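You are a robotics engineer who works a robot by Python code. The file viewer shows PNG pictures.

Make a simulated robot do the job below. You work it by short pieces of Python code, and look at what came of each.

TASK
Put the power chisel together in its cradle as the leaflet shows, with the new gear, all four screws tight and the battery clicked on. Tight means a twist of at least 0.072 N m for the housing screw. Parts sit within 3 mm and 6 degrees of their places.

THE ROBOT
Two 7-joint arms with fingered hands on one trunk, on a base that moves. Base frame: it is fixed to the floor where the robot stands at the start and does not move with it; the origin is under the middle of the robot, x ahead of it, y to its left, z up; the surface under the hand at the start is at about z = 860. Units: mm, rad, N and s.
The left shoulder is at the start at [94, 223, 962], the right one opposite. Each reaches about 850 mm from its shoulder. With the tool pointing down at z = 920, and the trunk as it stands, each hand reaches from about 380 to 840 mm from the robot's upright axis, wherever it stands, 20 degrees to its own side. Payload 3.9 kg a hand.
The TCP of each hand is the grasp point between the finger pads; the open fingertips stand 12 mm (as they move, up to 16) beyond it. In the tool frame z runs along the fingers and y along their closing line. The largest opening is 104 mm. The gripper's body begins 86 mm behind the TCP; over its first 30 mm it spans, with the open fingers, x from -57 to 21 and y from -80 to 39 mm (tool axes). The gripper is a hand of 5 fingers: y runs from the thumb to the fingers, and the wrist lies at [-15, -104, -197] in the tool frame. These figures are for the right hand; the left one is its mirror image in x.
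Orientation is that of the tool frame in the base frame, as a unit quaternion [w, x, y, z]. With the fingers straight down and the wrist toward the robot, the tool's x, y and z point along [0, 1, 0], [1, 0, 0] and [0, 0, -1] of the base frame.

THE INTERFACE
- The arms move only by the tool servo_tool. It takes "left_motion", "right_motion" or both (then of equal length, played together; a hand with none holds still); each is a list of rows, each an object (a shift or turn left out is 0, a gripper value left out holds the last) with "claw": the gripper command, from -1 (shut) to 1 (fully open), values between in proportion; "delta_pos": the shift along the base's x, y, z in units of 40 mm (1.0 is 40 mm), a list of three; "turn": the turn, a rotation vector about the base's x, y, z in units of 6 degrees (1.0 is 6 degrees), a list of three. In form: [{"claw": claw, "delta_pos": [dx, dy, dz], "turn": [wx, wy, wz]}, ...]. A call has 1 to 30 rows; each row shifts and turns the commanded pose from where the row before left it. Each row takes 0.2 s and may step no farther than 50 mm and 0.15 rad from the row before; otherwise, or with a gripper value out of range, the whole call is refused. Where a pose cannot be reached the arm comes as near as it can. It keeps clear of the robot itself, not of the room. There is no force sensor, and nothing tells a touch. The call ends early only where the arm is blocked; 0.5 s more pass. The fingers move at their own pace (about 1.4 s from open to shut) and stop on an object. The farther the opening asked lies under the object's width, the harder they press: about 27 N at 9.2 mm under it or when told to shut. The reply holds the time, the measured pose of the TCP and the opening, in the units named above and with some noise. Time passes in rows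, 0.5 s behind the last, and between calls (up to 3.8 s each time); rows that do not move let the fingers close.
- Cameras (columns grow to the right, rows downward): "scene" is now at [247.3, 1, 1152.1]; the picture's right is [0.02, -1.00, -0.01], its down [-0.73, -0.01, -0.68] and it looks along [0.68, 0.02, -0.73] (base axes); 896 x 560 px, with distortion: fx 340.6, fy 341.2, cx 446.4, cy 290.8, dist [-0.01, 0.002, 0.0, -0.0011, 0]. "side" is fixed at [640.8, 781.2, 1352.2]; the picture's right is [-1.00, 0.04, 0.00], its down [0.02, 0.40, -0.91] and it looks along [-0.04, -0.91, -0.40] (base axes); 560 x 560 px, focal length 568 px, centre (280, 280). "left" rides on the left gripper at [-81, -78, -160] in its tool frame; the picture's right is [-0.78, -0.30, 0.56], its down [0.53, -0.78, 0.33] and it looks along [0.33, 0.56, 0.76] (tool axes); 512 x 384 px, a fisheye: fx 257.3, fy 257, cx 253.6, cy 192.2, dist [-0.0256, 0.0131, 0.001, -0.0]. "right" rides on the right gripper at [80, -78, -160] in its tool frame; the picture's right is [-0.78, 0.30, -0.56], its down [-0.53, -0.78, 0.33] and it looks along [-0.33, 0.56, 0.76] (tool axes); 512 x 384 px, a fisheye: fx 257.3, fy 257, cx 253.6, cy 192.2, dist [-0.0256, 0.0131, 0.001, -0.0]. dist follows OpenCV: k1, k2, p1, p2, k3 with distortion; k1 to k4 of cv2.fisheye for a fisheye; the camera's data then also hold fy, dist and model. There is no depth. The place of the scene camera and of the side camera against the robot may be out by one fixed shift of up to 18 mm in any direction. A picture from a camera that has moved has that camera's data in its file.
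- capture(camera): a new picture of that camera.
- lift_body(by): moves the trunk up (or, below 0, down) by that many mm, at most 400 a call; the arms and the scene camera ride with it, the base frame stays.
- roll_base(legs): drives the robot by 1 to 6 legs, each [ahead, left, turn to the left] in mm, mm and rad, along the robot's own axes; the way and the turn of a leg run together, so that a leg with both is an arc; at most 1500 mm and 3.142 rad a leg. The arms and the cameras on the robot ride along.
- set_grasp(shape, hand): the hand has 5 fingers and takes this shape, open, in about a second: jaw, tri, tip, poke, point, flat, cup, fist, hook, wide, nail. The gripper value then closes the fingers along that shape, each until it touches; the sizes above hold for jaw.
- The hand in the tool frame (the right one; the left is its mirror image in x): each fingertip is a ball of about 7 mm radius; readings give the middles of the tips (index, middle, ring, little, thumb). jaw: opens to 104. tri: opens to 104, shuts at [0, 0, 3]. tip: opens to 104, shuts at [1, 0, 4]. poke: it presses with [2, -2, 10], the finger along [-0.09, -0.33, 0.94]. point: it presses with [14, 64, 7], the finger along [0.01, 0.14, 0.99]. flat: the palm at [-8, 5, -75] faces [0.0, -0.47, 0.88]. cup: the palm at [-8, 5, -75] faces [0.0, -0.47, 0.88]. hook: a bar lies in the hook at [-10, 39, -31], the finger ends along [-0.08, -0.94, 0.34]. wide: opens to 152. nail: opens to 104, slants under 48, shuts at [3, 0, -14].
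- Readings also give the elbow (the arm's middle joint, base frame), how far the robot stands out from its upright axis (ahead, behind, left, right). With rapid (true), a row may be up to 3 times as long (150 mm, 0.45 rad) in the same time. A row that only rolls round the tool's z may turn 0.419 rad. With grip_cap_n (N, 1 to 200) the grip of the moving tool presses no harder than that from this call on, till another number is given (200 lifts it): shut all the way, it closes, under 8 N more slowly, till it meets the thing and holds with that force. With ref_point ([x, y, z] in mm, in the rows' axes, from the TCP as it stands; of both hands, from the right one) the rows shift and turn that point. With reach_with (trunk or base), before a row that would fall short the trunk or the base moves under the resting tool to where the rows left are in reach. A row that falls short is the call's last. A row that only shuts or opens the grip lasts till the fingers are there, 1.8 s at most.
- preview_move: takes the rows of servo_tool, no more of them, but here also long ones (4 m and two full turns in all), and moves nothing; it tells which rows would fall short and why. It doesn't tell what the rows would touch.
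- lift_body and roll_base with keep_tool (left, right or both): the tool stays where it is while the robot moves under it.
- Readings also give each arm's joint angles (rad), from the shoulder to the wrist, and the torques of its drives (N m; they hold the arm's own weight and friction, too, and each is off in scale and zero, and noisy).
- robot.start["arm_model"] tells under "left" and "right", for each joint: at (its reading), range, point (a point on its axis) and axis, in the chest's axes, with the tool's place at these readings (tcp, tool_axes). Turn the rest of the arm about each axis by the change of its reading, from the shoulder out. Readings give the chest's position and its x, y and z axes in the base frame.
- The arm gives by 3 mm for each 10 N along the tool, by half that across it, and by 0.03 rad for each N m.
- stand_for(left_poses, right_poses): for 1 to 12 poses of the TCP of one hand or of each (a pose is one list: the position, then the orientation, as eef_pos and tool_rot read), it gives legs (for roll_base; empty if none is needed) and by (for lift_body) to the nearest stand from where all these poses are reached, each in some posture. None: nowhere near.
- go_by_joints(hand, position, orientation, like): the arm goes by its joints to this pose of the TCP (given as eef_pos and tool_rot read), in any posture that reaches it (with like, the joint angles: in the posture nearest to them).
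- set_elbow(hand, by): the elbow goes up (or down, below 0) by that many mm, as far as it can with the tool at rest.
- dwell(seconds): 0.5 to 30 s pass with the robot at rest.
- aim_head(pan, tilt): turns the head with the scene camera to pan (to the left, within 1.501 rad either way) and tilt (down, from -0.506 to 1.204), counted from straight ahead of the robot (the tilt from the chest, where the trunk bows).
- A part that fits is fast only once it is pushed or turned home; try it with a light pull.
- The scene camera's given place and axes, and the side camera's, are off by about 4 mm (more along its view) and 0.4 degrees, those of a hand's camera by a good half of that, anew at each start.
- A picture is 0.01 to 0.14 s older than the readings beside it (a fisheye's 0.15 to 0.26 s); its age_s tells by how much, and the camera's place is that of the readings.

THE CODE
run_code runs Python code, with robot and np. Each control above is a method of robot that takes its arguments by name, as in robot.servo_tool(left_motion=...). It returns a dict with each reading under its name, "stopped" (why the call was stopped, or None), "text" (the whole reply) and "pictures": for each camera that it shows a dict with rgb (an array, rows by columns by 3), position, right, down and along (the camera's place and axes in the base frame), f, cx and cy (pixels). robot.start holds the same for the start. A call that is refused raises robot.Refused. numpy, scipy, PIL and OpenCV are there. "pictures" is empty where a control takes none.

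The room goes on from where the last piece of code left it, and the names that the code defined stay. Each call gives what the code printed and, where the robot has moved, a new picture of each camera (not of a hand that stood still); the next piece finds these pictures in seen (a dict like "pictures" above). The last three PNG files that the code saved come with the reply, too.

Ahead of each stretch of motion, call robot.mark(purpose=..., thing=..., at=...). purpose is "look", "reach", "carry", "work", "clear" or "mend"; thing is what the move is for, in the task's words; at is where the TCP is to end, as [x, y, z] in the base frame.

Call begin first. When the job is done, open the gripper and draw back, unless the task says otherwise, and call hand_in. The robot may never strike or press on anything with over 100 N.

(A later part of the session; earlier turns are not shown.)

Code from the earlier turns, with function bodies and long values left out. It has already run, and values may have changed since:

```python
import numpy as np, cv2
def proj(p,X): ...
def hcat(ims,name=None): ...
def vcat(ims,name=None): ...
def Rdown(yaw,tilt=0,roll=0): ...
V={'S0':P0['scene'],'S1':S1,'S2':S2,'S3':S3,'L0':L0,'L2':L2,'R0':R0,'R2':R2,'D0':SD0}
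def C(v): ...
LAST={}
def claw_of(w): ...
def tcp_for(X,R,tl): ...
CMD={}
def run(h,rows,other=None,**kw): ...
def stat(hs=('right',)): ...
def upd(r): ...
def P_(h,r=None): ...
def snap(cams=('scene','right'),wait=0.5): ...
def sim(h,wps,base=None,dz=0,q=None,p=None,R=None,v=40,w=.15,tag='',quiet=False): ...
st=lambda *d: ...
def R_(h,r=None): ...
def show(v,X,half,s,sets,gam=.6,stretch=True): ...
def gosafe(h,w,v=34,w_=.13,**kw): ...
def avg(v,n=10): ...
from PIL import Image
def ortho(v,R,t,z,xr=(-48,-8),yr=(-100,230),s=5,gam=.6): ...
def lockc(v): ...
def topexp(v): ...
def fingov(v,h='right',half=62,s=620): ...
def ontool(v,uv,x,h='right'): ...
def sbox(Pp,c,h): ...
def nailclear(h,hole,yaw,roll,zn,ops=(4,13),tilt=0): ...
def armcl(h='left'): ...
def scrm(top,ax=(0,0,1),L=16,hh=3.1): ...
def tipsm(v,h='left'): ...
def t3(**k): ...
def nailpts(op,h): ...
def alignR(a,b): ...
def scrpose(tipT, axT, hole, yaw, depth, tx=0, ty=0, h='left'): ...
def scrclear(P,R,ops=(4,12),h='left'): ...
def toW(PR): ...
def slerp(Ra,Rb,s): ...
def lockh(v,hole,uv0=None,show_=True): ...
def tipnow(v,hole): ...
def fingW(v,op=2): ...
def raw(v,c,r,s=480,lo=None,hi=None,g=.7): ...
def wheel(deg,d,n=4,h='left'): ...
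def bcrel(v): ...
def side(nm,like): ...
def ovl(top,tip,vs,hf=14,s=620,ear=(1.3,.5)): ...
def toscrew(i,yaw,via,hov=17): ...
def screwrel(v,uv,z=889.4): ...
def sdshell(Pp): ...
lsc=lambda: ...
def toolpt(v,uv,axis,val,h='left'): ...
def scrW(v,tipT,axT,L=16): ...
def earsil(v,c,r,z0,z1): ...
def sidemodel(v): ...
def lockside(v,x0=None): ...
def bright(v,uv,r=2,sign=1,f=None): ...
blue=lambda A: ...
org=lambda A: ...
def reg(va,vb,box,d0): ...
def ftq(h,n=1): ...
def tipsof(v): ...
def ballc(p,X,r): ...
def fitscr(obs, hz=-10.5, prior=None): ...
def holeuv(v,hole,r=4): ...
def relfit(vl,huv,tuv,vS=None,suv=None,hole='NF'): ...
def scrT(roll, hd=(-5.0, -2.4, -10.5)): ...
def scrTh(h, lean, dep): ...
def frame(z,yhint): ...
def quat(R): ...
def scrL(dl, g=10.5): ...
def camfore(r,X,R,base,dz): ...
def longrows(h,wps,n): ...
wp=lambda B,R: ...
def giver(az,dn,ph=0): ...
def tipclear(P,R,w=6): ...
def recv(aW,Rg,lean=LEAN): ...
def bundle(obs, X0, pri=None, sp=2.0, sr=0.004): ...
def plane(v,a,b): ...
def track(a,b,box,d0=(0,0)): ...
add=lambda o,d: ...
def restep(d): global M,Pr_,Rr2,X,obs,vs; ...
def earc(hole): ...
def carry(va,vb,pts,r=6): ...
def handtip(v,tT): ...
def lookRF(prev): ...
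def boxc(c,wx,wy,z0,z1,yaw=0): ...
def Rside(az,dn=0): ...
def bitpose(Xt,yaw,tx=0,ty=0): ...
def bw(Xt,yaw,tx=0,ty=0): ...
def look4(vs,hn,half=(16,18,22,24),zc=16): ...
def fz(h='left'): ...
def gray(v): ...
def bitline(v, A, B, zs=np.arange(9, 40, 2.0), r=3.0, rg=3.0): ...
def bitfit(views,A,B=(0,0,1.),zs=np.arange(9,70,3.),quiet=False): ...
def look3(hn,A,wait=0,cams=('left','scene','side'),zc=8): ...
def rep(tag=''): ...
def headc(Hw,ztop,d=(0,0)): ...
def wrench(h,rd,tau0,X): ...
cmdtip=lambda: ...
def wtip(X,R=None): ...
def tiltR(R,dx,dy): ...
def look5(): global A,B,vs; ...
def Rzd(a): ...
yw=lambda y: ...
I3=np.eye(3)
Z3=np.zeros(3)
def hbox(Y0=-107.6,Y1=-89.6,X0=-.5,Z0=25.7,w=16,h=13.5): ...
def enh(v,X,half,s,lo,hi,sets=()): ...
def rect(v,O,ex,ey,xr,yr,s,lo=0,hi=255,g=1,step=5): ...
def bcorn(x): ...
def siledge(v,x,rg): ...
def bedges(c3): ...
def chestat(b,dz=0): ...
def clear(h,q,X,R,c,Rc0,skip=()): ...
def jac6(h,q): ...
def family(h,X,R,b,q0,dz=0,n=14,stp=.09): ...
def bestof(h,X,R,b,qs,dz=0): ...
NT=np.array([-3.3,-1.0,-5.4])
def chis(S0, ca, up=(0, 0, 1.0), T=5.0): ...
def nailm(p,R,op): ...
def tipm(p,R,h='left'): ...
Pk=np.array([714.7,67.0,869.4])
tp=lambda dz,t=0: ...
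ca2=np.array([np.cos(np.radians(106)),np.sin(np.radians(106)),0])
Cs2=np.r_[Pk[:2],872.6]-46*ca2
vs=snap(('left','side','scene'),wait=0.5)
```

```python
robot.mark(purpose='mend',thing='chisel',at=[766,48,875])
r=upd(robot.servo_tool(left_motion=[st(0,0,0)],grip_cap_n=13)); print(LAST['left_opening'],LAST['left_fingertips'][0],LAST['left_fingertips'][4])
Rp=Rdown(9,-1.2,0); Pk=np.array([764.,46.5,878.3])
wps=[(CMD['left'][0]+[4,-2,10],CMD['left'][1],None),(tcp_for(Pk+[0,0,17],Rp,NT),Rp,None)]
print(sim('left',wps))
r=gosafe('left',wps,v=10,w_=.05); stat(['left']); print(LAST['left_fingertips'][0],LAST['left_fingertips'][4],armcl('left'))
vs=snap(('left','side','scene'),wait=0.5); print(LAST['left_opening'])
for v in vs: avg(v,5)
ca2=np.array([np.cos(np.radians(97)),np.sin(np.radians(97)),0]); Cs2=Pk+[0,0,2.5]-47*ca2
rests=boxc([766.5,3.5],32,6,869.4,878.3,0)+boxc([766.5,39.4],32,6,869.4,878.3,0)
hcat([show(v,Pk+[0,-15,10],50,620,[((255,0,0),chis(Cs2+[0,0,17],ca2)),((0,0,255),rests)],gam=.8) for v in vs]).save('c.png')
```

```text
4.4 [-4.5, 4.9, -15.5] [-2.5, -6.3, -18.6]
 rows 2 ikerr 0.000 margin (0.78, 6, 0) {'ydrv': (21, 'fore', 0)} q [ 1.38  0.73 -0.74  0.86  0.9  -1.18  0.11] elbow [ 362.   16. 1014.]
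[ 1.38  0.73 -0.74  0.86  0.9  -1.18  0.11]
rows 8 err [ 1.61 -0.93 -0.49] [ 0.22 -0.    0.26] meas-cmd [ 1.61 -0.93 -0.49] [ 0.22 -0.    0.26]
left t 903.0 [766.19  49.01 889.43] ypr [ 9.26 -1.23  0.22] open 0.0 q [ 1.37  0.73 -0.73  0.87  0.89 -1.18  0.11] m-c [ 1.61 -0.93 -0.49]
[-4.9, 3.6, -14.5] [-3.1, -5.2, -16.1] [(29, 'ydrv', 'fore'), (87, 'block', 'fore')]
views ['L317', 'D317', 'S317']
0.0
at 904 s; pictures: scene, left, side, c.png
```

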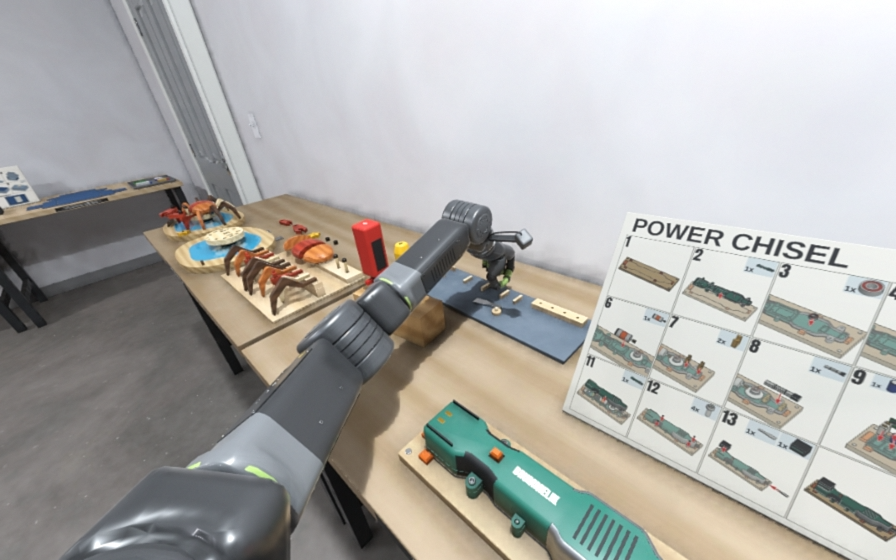

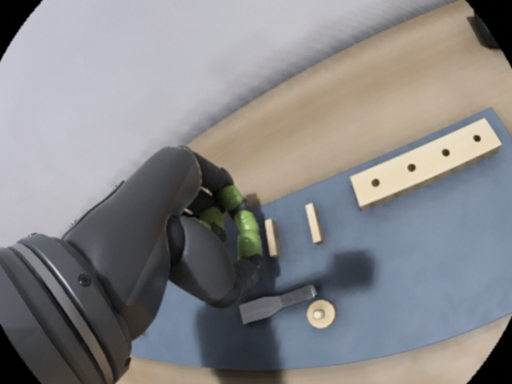

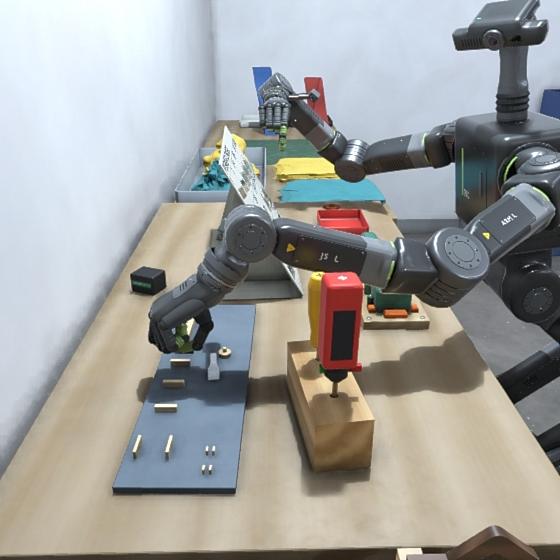

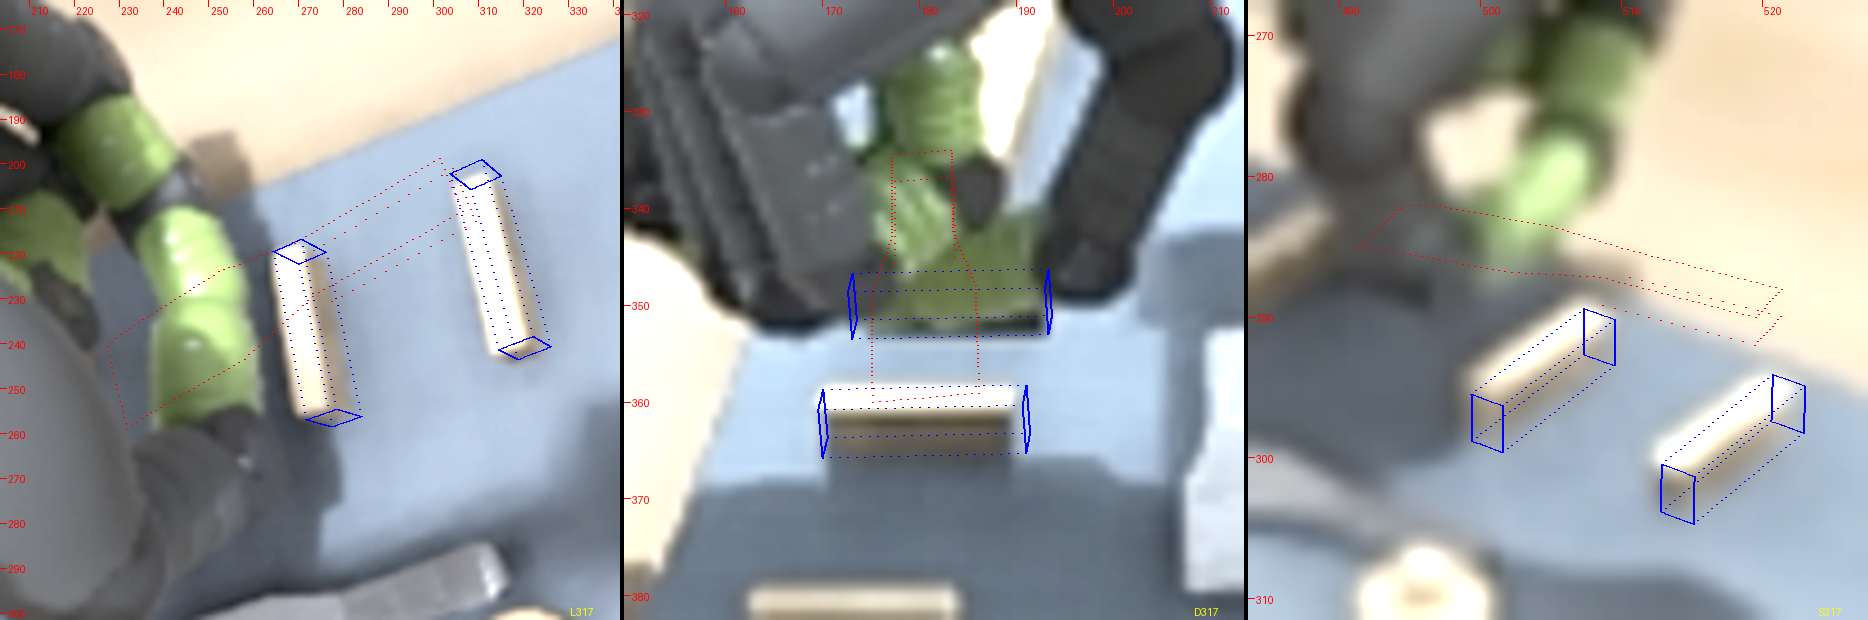

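```python
ims=[ortho(v,I3,Z3,873.5,(690,745),(10,100),10) for v in ('L317','D317')]
ims=[i if isinstance(i,Image.Image) else Image.fromarray(i) for i in ims]
ims2=[ortho(v,I3,Z3,873.5,(695,750),(10,100),10) for v in ('L310','D310')]
ims2=[i if isinstance(i,Image.Image) else Image.fromarray(i) for i in ims2]
vcat([hcat(ims),hcat(ims2)]).save('c.png')
hcat([enh('S317',np.array([716,55,872.]),45,700,40,220),enh('S305',np.array([721,122,872.]),45,700,40,220)]).save('d.png')
print(C('L317')['position'])
```

```text
[ 697.72  -46.65 1045.72]
at 904 s; pictures: c.png, d.png
```

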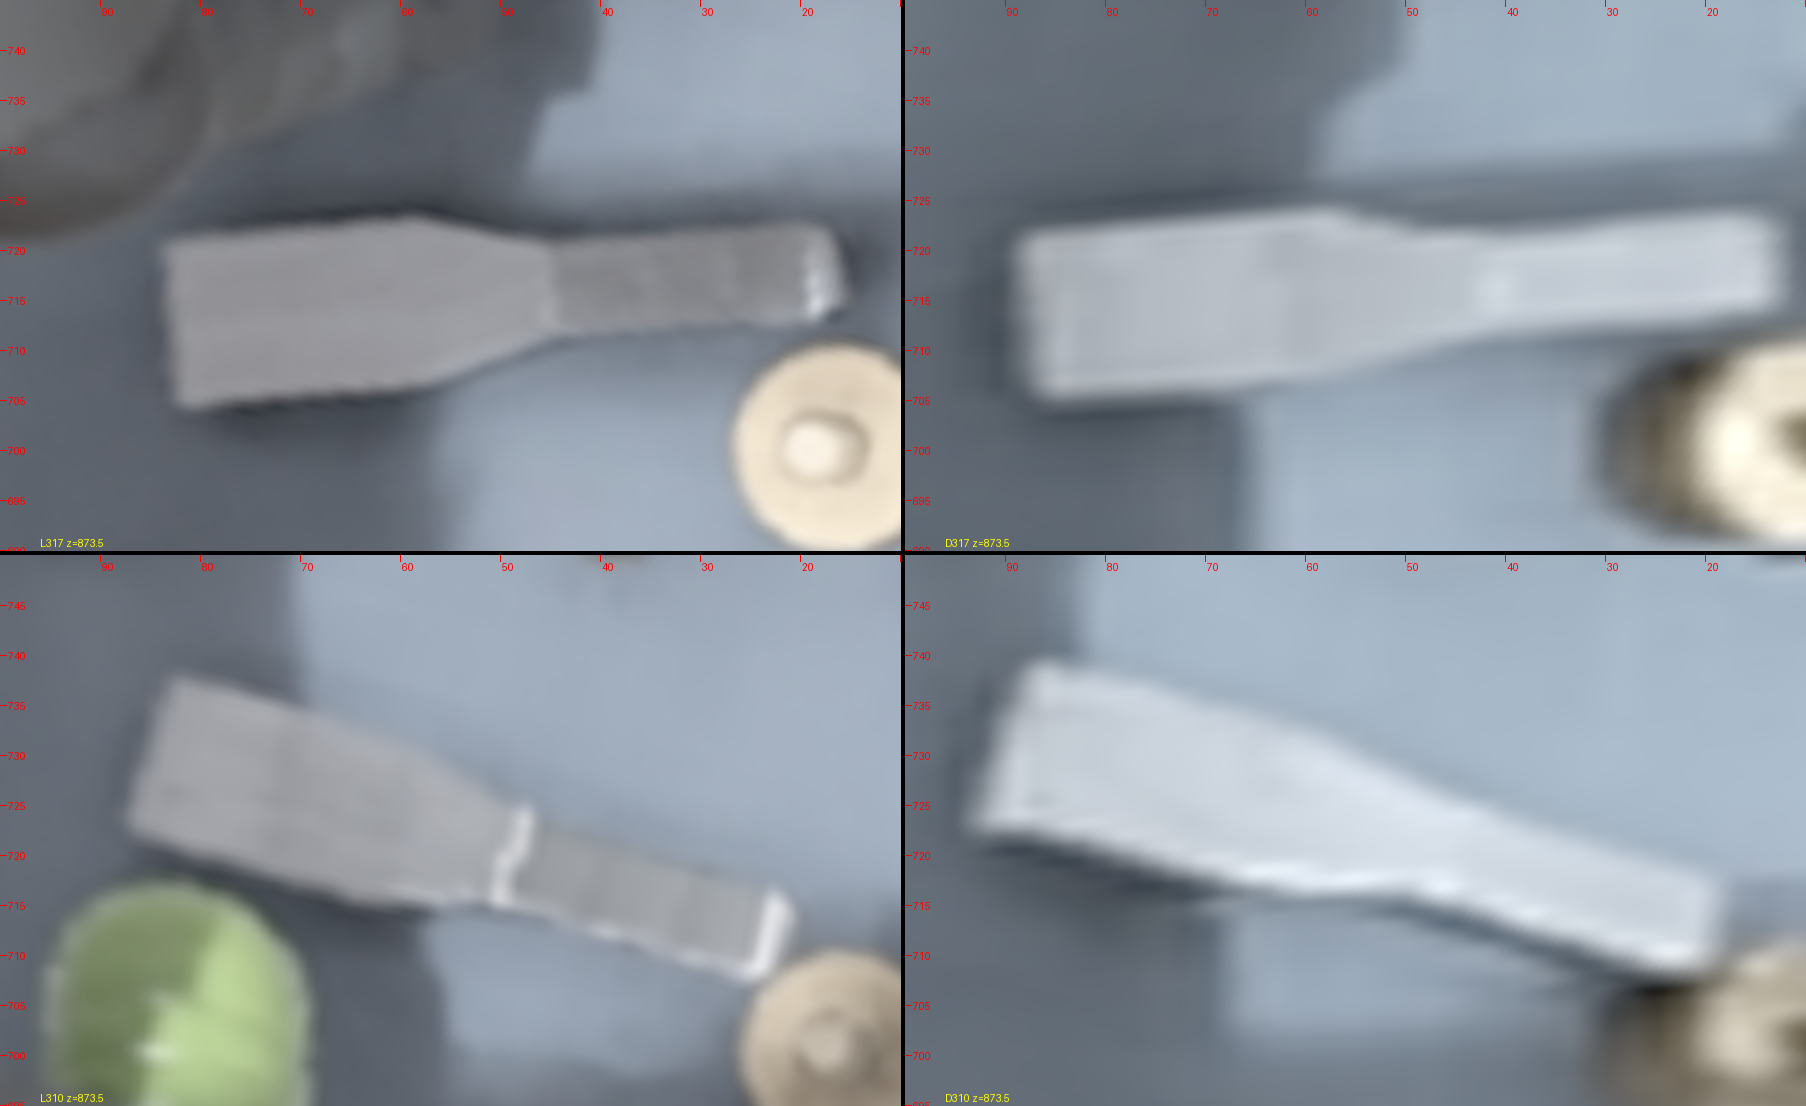

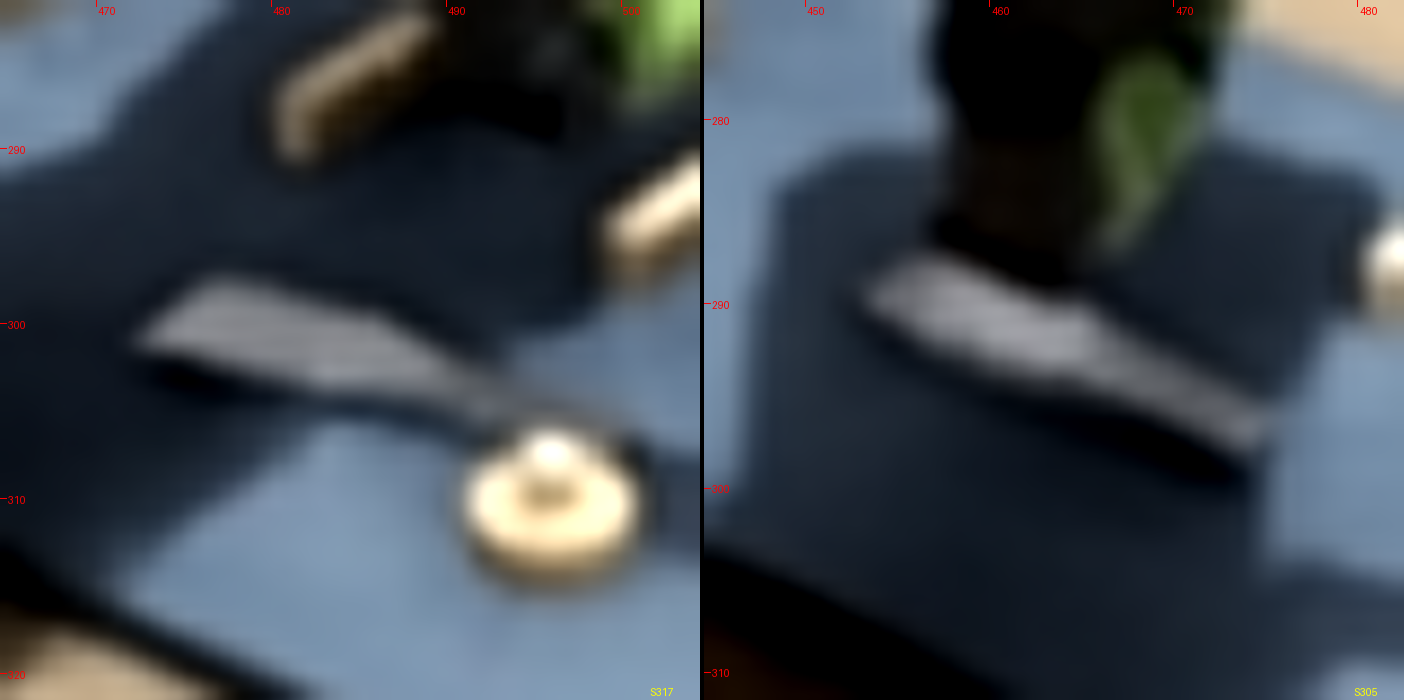

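```python
ca=np.array([-5.1,67,0]); ca/=np.linalg.norm(ca); Cs=np.array([717.9,16.7,872.8]); Pk=Cs+32.5*ca; Pk[2]=869.4; Hw=Pk.copy()
Rp=Rdown(7,-1.2,0); tp=lambda dz: tcp_for(Pk+[0,0,dz],Rp,NT)
robot.mark(purpose='mend',thing='chisel',at=[float(x) for x in tp(0).round(0)])
r=upd(robot.servo_tool(left_motion=[st(0,0,0)],grip_cap_n=5)) if False else None
c24=float(claw_of(24))
wps=[(tp(26)+[12,0,0],Rp,c24),(tp(16),Rp,c24),(tp(4),Rp,c24)]
print(sim('left',wps))
r=gosafe('left',wps,v=13); TL0=np.array(LAST['left_joint torques'])
print((P_('left')+R_('left')@NT-Pk).round(1),armcl('left'),LAST['left_opening'],LAST['left_fingertips'][0],LAST['left_fingertips'][4])
vs=snap(('left','side'),wait=0.5)
for v in vs: avg(v,5)
hcat([show(v,Pk+[0,0,3],42,620,[((255,0,0),chis(Cs,ca)),((0,0,255),nailm(P_('left'),R_('left'),28))],gam=.8) for v in vs]+[show('D313',np.array([714.7,67,872]),42,620,[],gam=.8)]).save('c.png')
```

```text
rows 2 ikerr 0.000 margin (0.78, 6, 0) {'ydrv': (12, 'fore', 1)} q [ 1.19  0.89 -0.69  1.16  0.96 -1.2   0.19] elbow [313.  55. 988.]
[ 1.19  0.89 -0.69  1.16  0.96 -1.2   0.19]
rows 7 err [ 1.49 -0.21 -0.17] [-0.11 -0.35  0.03] meas-cmd [ 1.49 -0.21 -0.17] [-0.11 -0.35  0.03]
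[ 1.5 -0.2  3.8] [(12, 'ydrv', 'fore'), (70, 'block', 'fore')] 24.2 [-2.7, 19.1, -13.3] [-3.3, -19.9, -14.8]
views ['L318', 'D318']
at 906 s; pictures: scene, left, side, c.png
```

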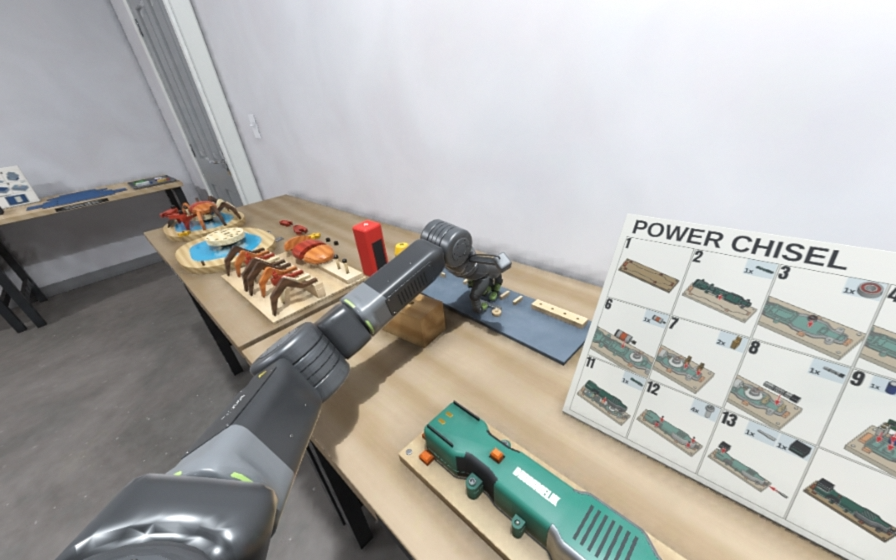

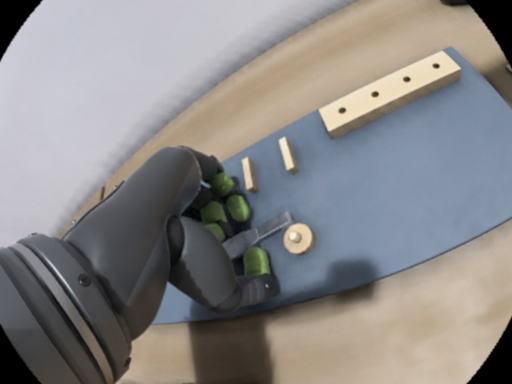

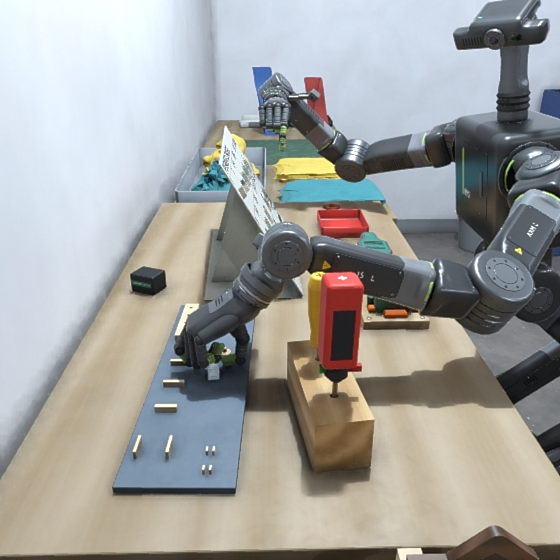

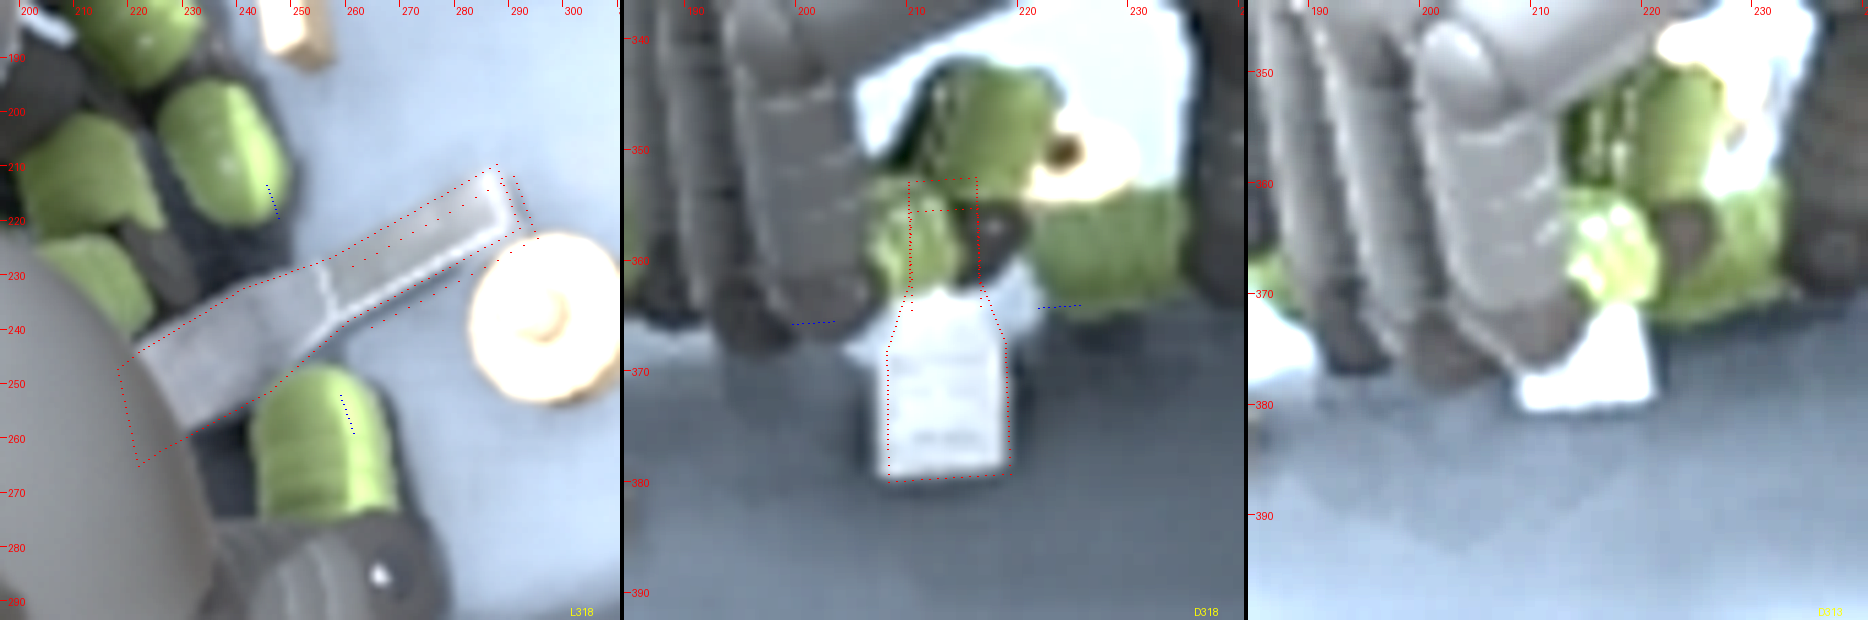

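```python
tipsX={'D300':[706,154,871],'D302':[706,154,871],'D305':[724,153,871],'D307':[724,153,871],'D310':[729,82,871],'D311':[729,82,871],'D312':[719,84,871],'D313':[712,84,871],'D315':[711,84,871],'D317':[713,80,871],'D318':[713,80,871],'D309':[734,83,871]}
ims=[enh(v,np.array(X,float),20,300,60,255) for v,X in tipsX.items()]
top=vcat([hcat(ims[:6]),hcat(ims[6:])])
tl={'L124':[706,154,871],'R100':[706,154,871],'L310':[729,82,871],'L311':[729,82,871],'L312':[719,84,871],'L317':[713,80,871]}
ims=[]
for v,X in tl.items():
    uv=proj(C(v),np.array(X,float)); a=V[v]['rgb'][int(uv[1])-1:int(uv[1])+2,int(uv[0])-1:int(uv[0])+2].mean(); ims.append(enh(v,np.array(X,float),20,300,a-22,a+22))
vcat([top,hcat(ims)]).save('c.png')
```

```text
at 906 s; pictures: c.png
```

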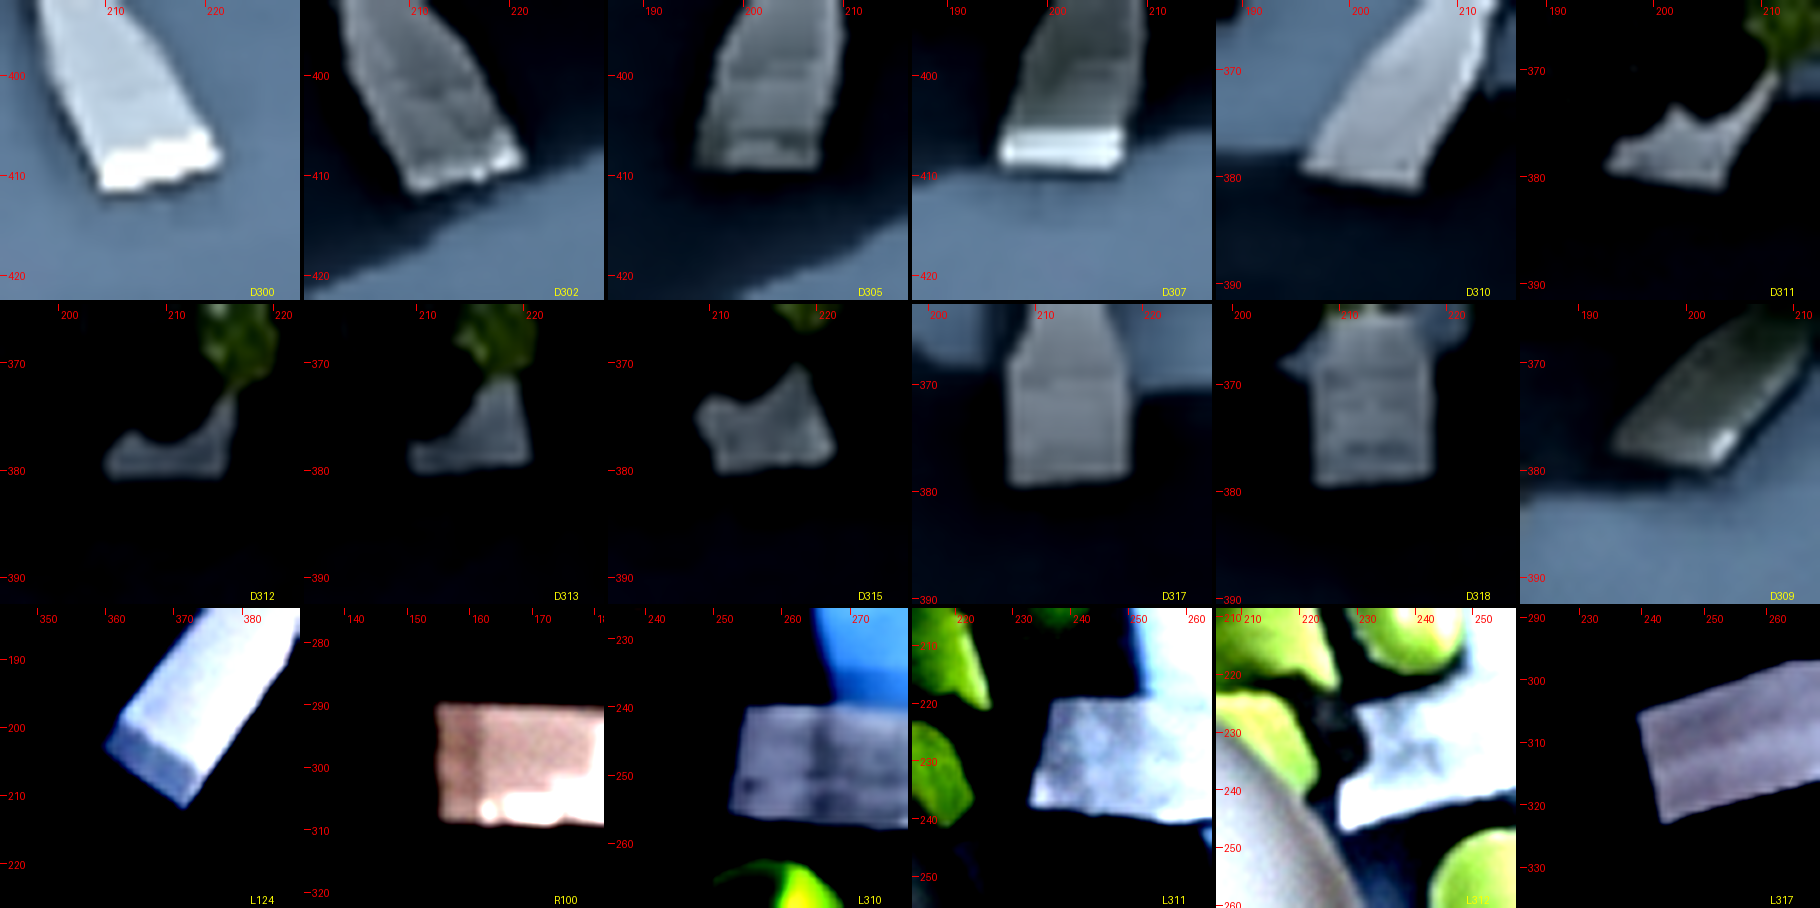

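```python
run('left',[st(-.5,0,-2.3),st(0,0,-2.2)]); print((P_('left')+R_('left')@NT-Pk).round(1),fz().round(1),LAST['left_fingertips'][0],LAST['left_fingertips'][4])
if fz()[2]<1.3:
    run('left',[st(0,0,-1.2)]); print((P_('left')+R_('left')@NT-Pk).round(1),fz().round(1),LAST['left_fingertips'][0],LAST['left_fingertips'][4])
r=upd(robot.servo_tool(left_motion=[{'claw':-1.0}],grip_cap_n=5)); print(LAST['left_opening'],fz().round(1),LAST['left_fingertips'][0],LAST['left_fingertips'][4])
vs=snap(('left','side','scene'),wait=0.5); print(LAST['left_opening'],LAST['left_fingertips'][0],LAST['left_fingertips'][4])
for v in vs: avg(v,5)
hcat([show(v,Pk+[0,0,3],45,620,[((255,0,0),chis(Cs,ca))],gam=.8) for v in vs]).save('c.png')
```

```text
[-0.1 -0.4 -0.2] [-1.6  0.5  2.8] [-2.7, 19.1, -13.3] [-3.3, -19.9, -14.8]
12.5 [-1.4  0.   3.9] [-3.8, 10.6, -14.8] [-2.3, -15.3, -15.6]
views ['L319', 'D319', 'S319']
9.0 [-3.9, 10.0, -14.0] [-3.3, -14.1, -15.0]
at 908 s; pictures: scene, left, side, c.png
```

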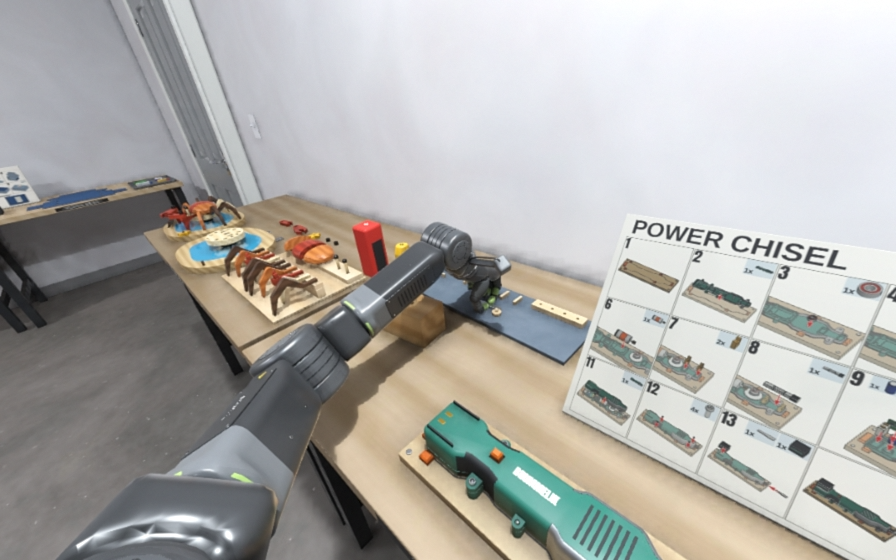

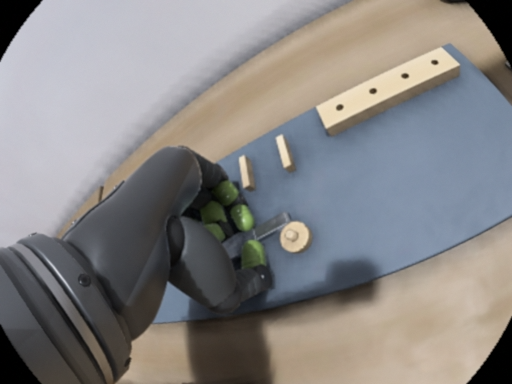

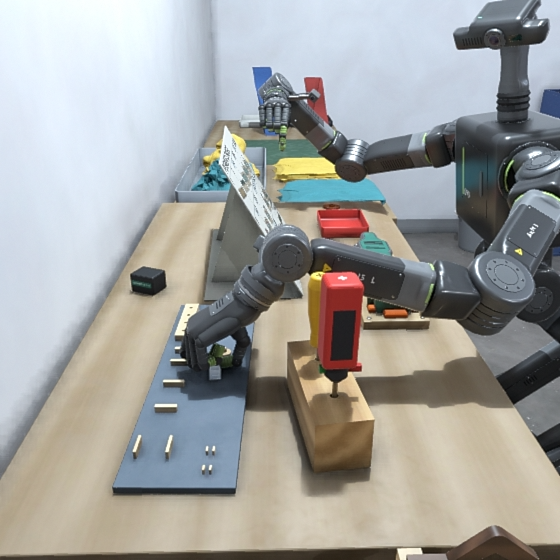

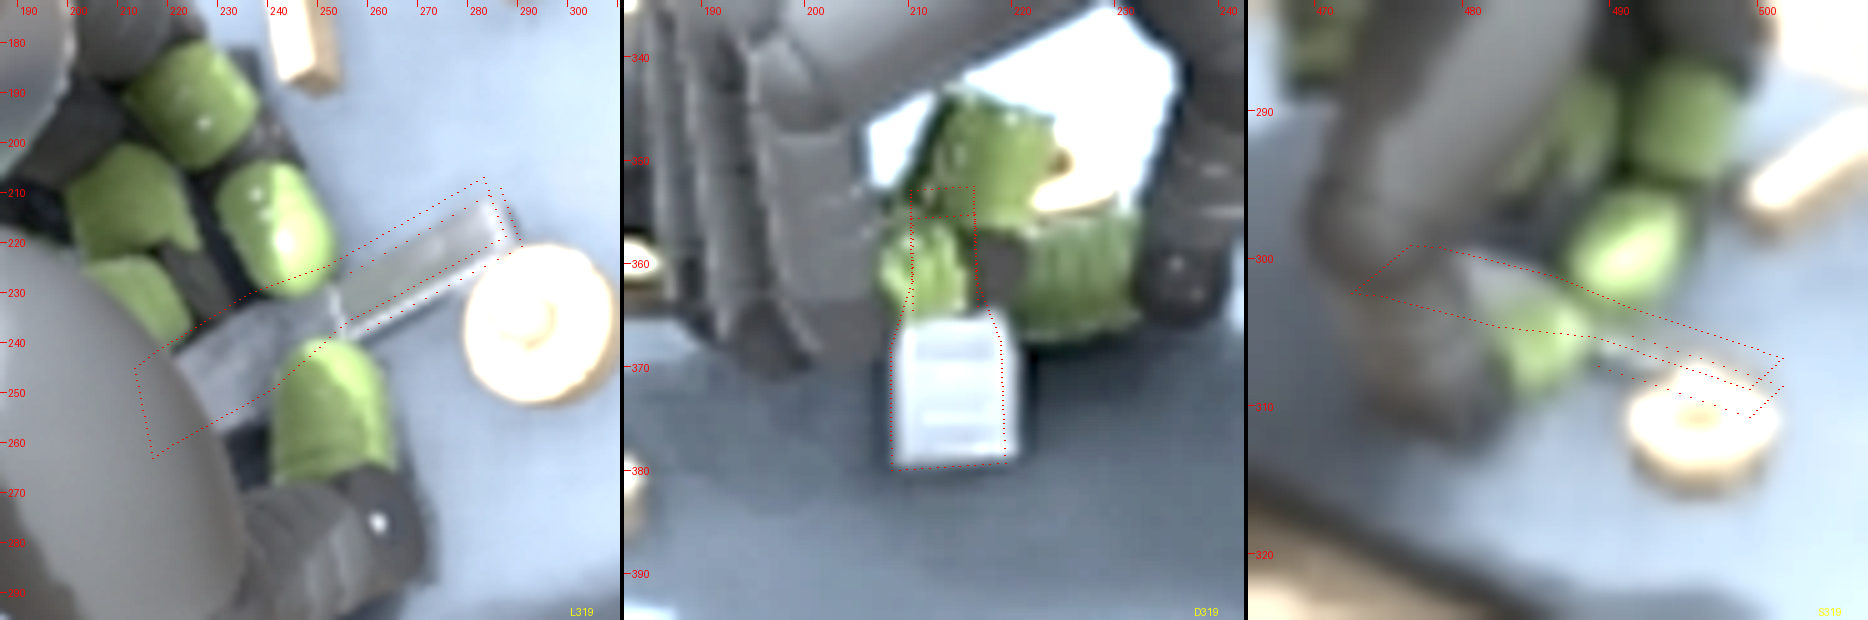

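```python
run('left',[st(0,0,0),st(0.3,0,3),st(0.5,0,6),st(0.7,0,8)]); stat(['left']); print(LAST['left_fingertips'][0],LAST['left_fingertips'][4])
vs=snap(('left','side','scene'),wait=0); print(LAST['left_opening'])
hcat([show(v,Pk+[0,0,15],48,620,[((255,0,0),chis(Cs+[0,0,15],ca))],gam=.8) for v in vs]).save('c.png')
```

```text
left t 909.3 [718.28  51.72 879.14] ypr [ 7.   -1.35 -0.18] open 8.3 q [ 1.21  0.9  -0.69  1.16  0.97 -1.21  0.19] m-c [ 1.14 -0.8  -1.38]
[-3.9, 10.1, -13.9] [-1.5, -13.7, -15.3]
views ['L320', 'D320', 'S320']
8.3
at 909 s; pictures: scene, left, side, c.png
```

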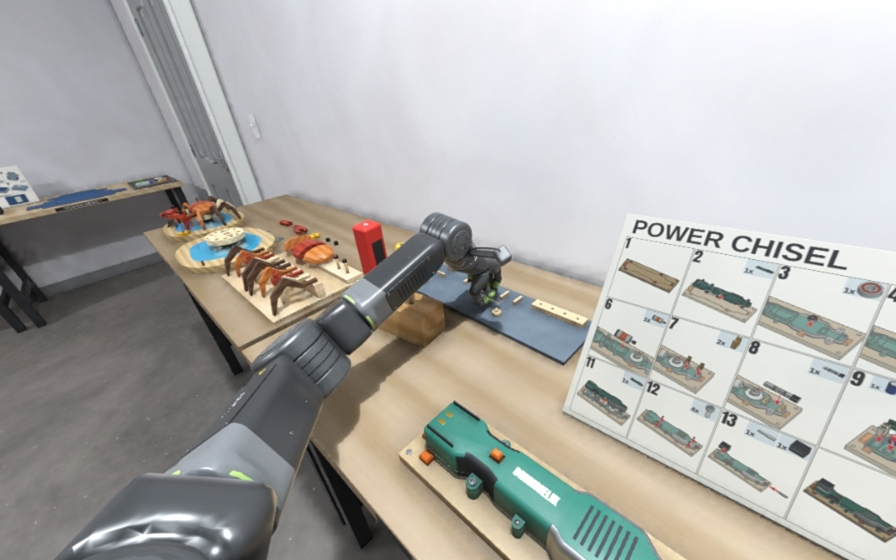

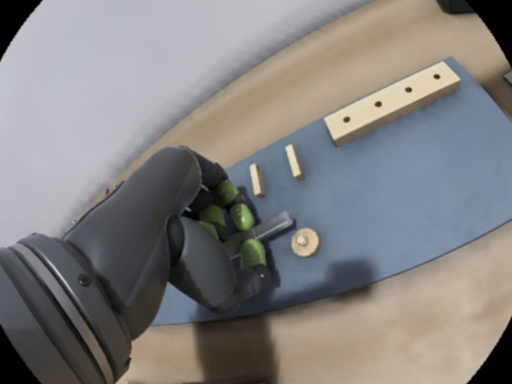

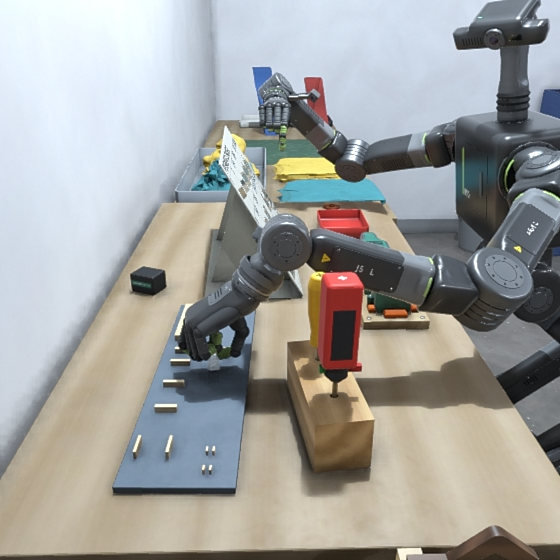

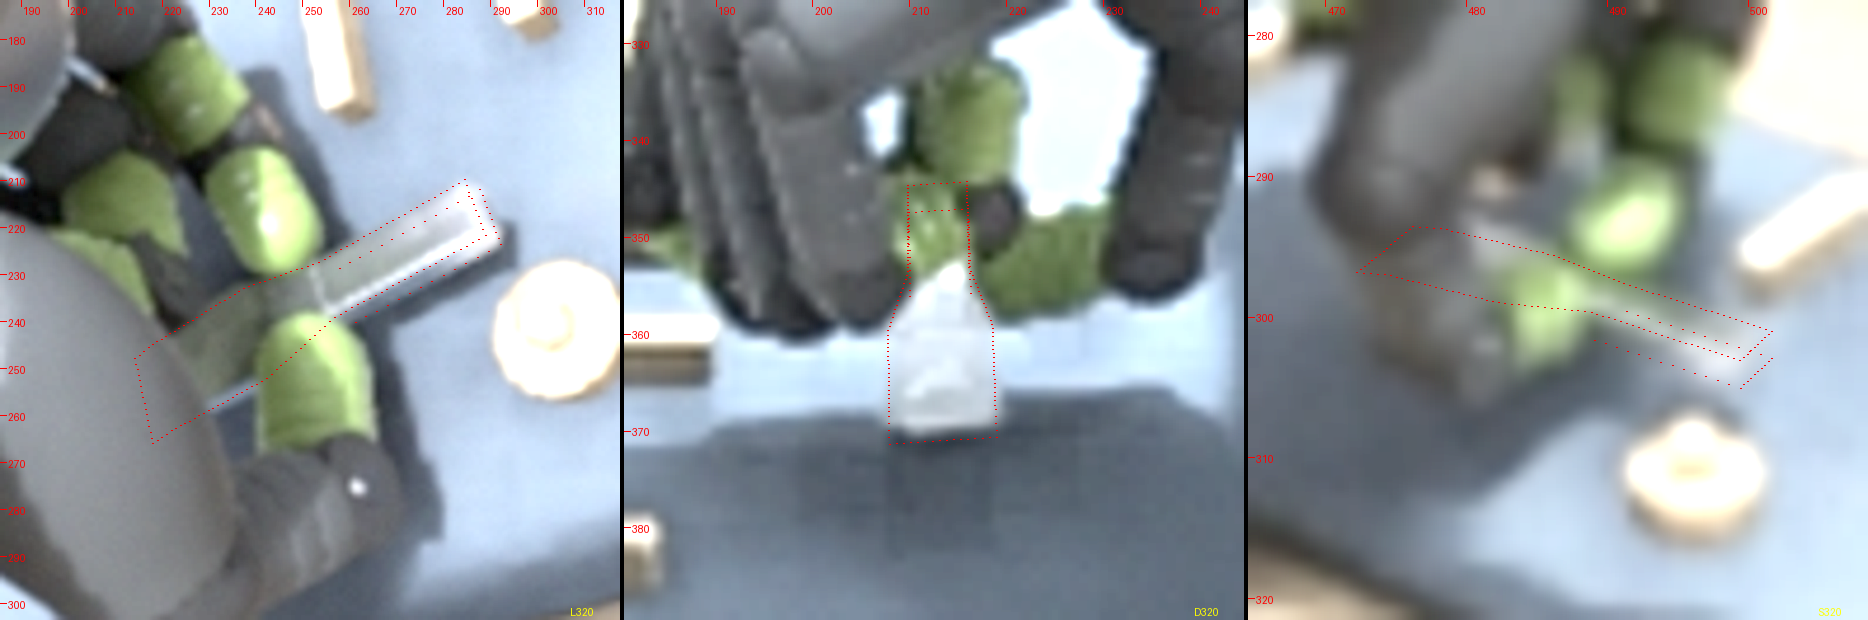

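```python
Pk=np.array([764.,28.8,878.3]); Hw=Pk.copy()
wps=[(CMD['left'][0]+[8,-3,4],Rp,None),(tp(11),Rp,None),(tp(3.5),Rp,None)]
print(sim('left',wps))
r=gosafe('left',wps,v=9,w_=.05); stat(['left']); print((P_('left')+R_('left')@NT-Pk).round(1),LAST['left_fingertips'][0],LAST['left_fingertips'][4]); TL0=np.array(LAST['left_joint torques'])
vs=snap(('left','side','scene'),wait=0)
Cs=Pk+[0,0,3.4]-32.5*ca
hcat([show(v,Pk+[0,0,3],50,620,[((255,0,0),chis(Cs+[0,0,3],ca)),((0,0,255),rests)],gam=.8) for v in vs]).save('c.png')
```

```text
rows 2 ikerr 0.000 margin (0.8, 6, 0) {'ydrv': (27, 'fore', 0)} q [ 1.34  0.72 -0.74  0.9   0.91 -1.16  0.11] elbow [ 360.   12. 1006.]
[ 1.34  0.72 -0.74  0.9   0.91 -1.16  0.11]
rows 9 err [ 1.88 -0.23 -0.02] [-0.06 -0.18  0.  ] meas-cmd [ 1.88 -0.23 -0.02] [-0.06 -0.18  0.  ]
left t 911.4 [766.58  31.99 876.4 ] ypr [ 7.01 -1.37 -0.09] open 8.3 q [ 1.33  0.73 -0.73  0.91  0.9  -1.17  0.12] m-c [ 1.88 -0.23 -0.02]
[ 1.9 -0.2  3.5] [-3.9, 10.1, -13.9] [-1.5, -13.7, -15.3]
views ['L321', 'D321', 'S321']
at 911 s; pictures: scene, left, side, c.png
```

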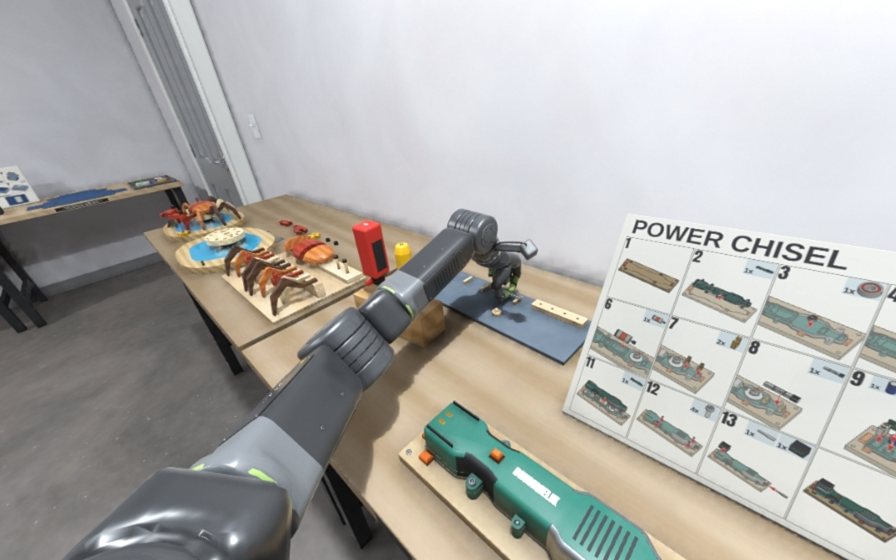

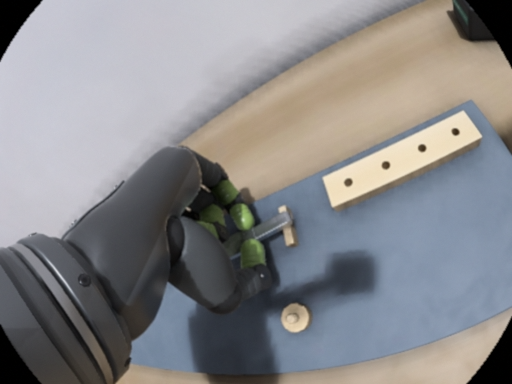

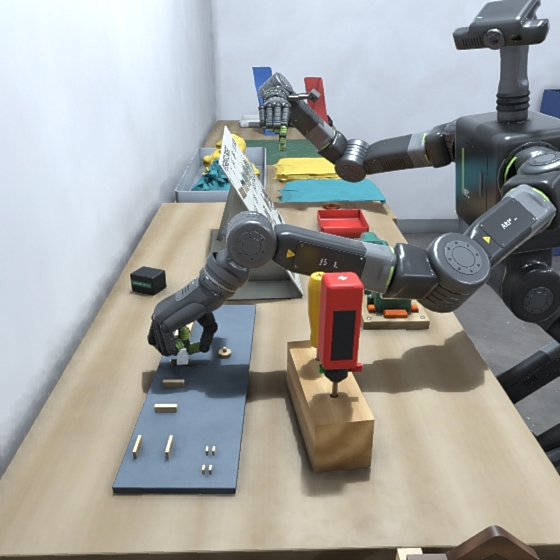

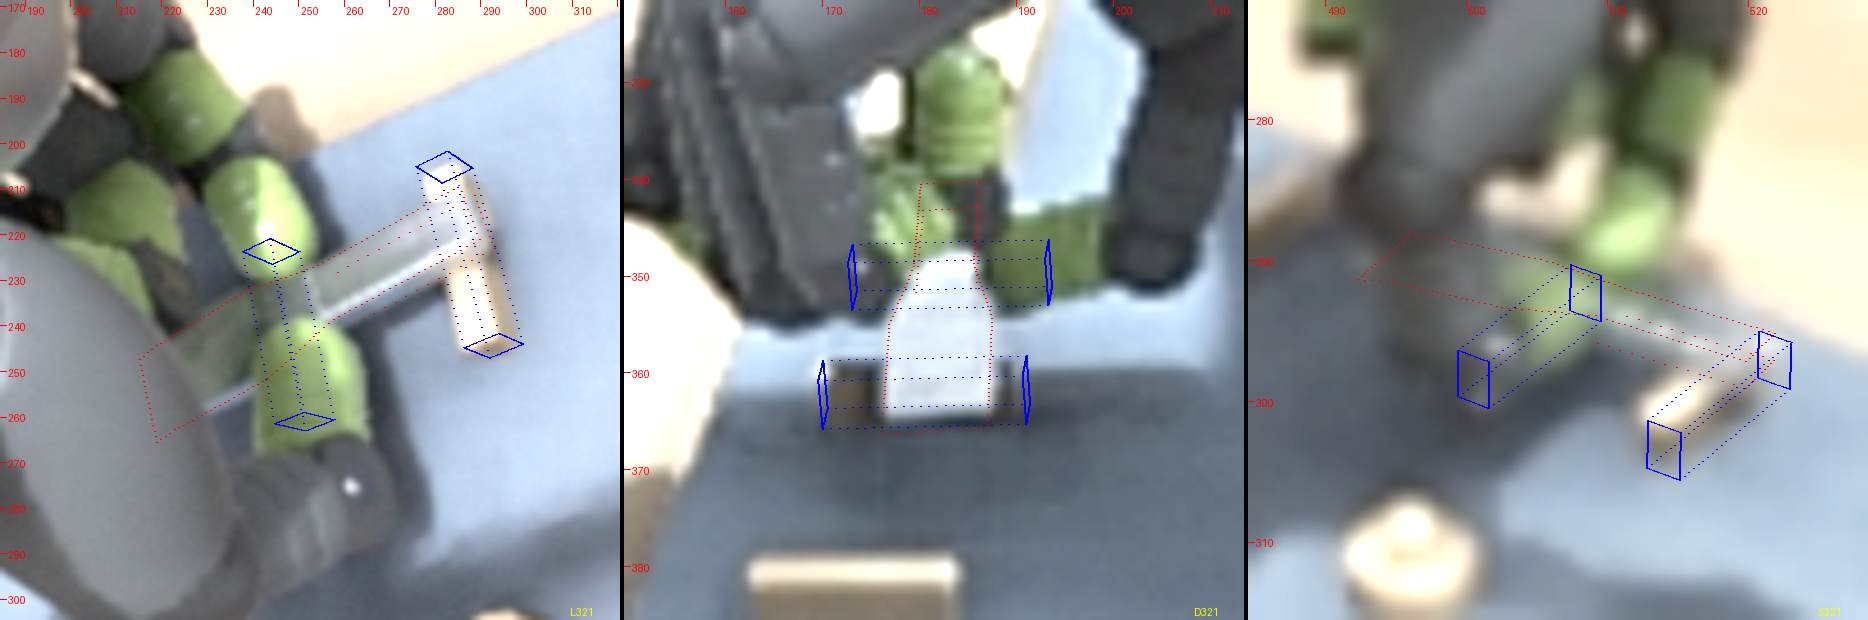

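```python
run('left',[st(-.3,0,-2.2),st(0,0,-1.8)]); print((P_('left')+R_('left')@NT-Pk).round(1),fz().round(1))
run('left',[{'claw':float(claw_of(26))}]); print(LAST['left_opening'])
Rp=Rdown(5,0,6)
r=gosafe('left',[(CMD['left'][0]+[0,0,14],CMD['left'][1],None),(np.array([765,16,908.]),Rp,None)],v=14)
upd(robot.set_grasp(shape='tip',hand='left'))
vs=snap(('left','side','scene'),wait=0)
for v in vs: avg(v,8)
ims=[ortho(v,I3,Z3,883,(740,795),(-15,75),10) for v in vs[:2]]
ims=[i if isinstance(i,Image.Image) else Image.fromarray(i) for i in ims]
hcat(ims).save('c.png'); print(C(vs[0])['position'])
```

```text
[ 0.1 -0.6  1.1] [-0.2 -0.5  1.5]
25.7
rows 5 err [ 0.73 -1.   -0.1 ] [-0.04 -0.05 -0.18] meas-cmd [ 0.73 -1.   -0.1 ] [-0.04 -0.05 -0.18]
views ['L322', 'D322', 'S322']
[ 694.73  -89.75 1057.07]
at 916 s; pictures: scene, left, side, c.png
```

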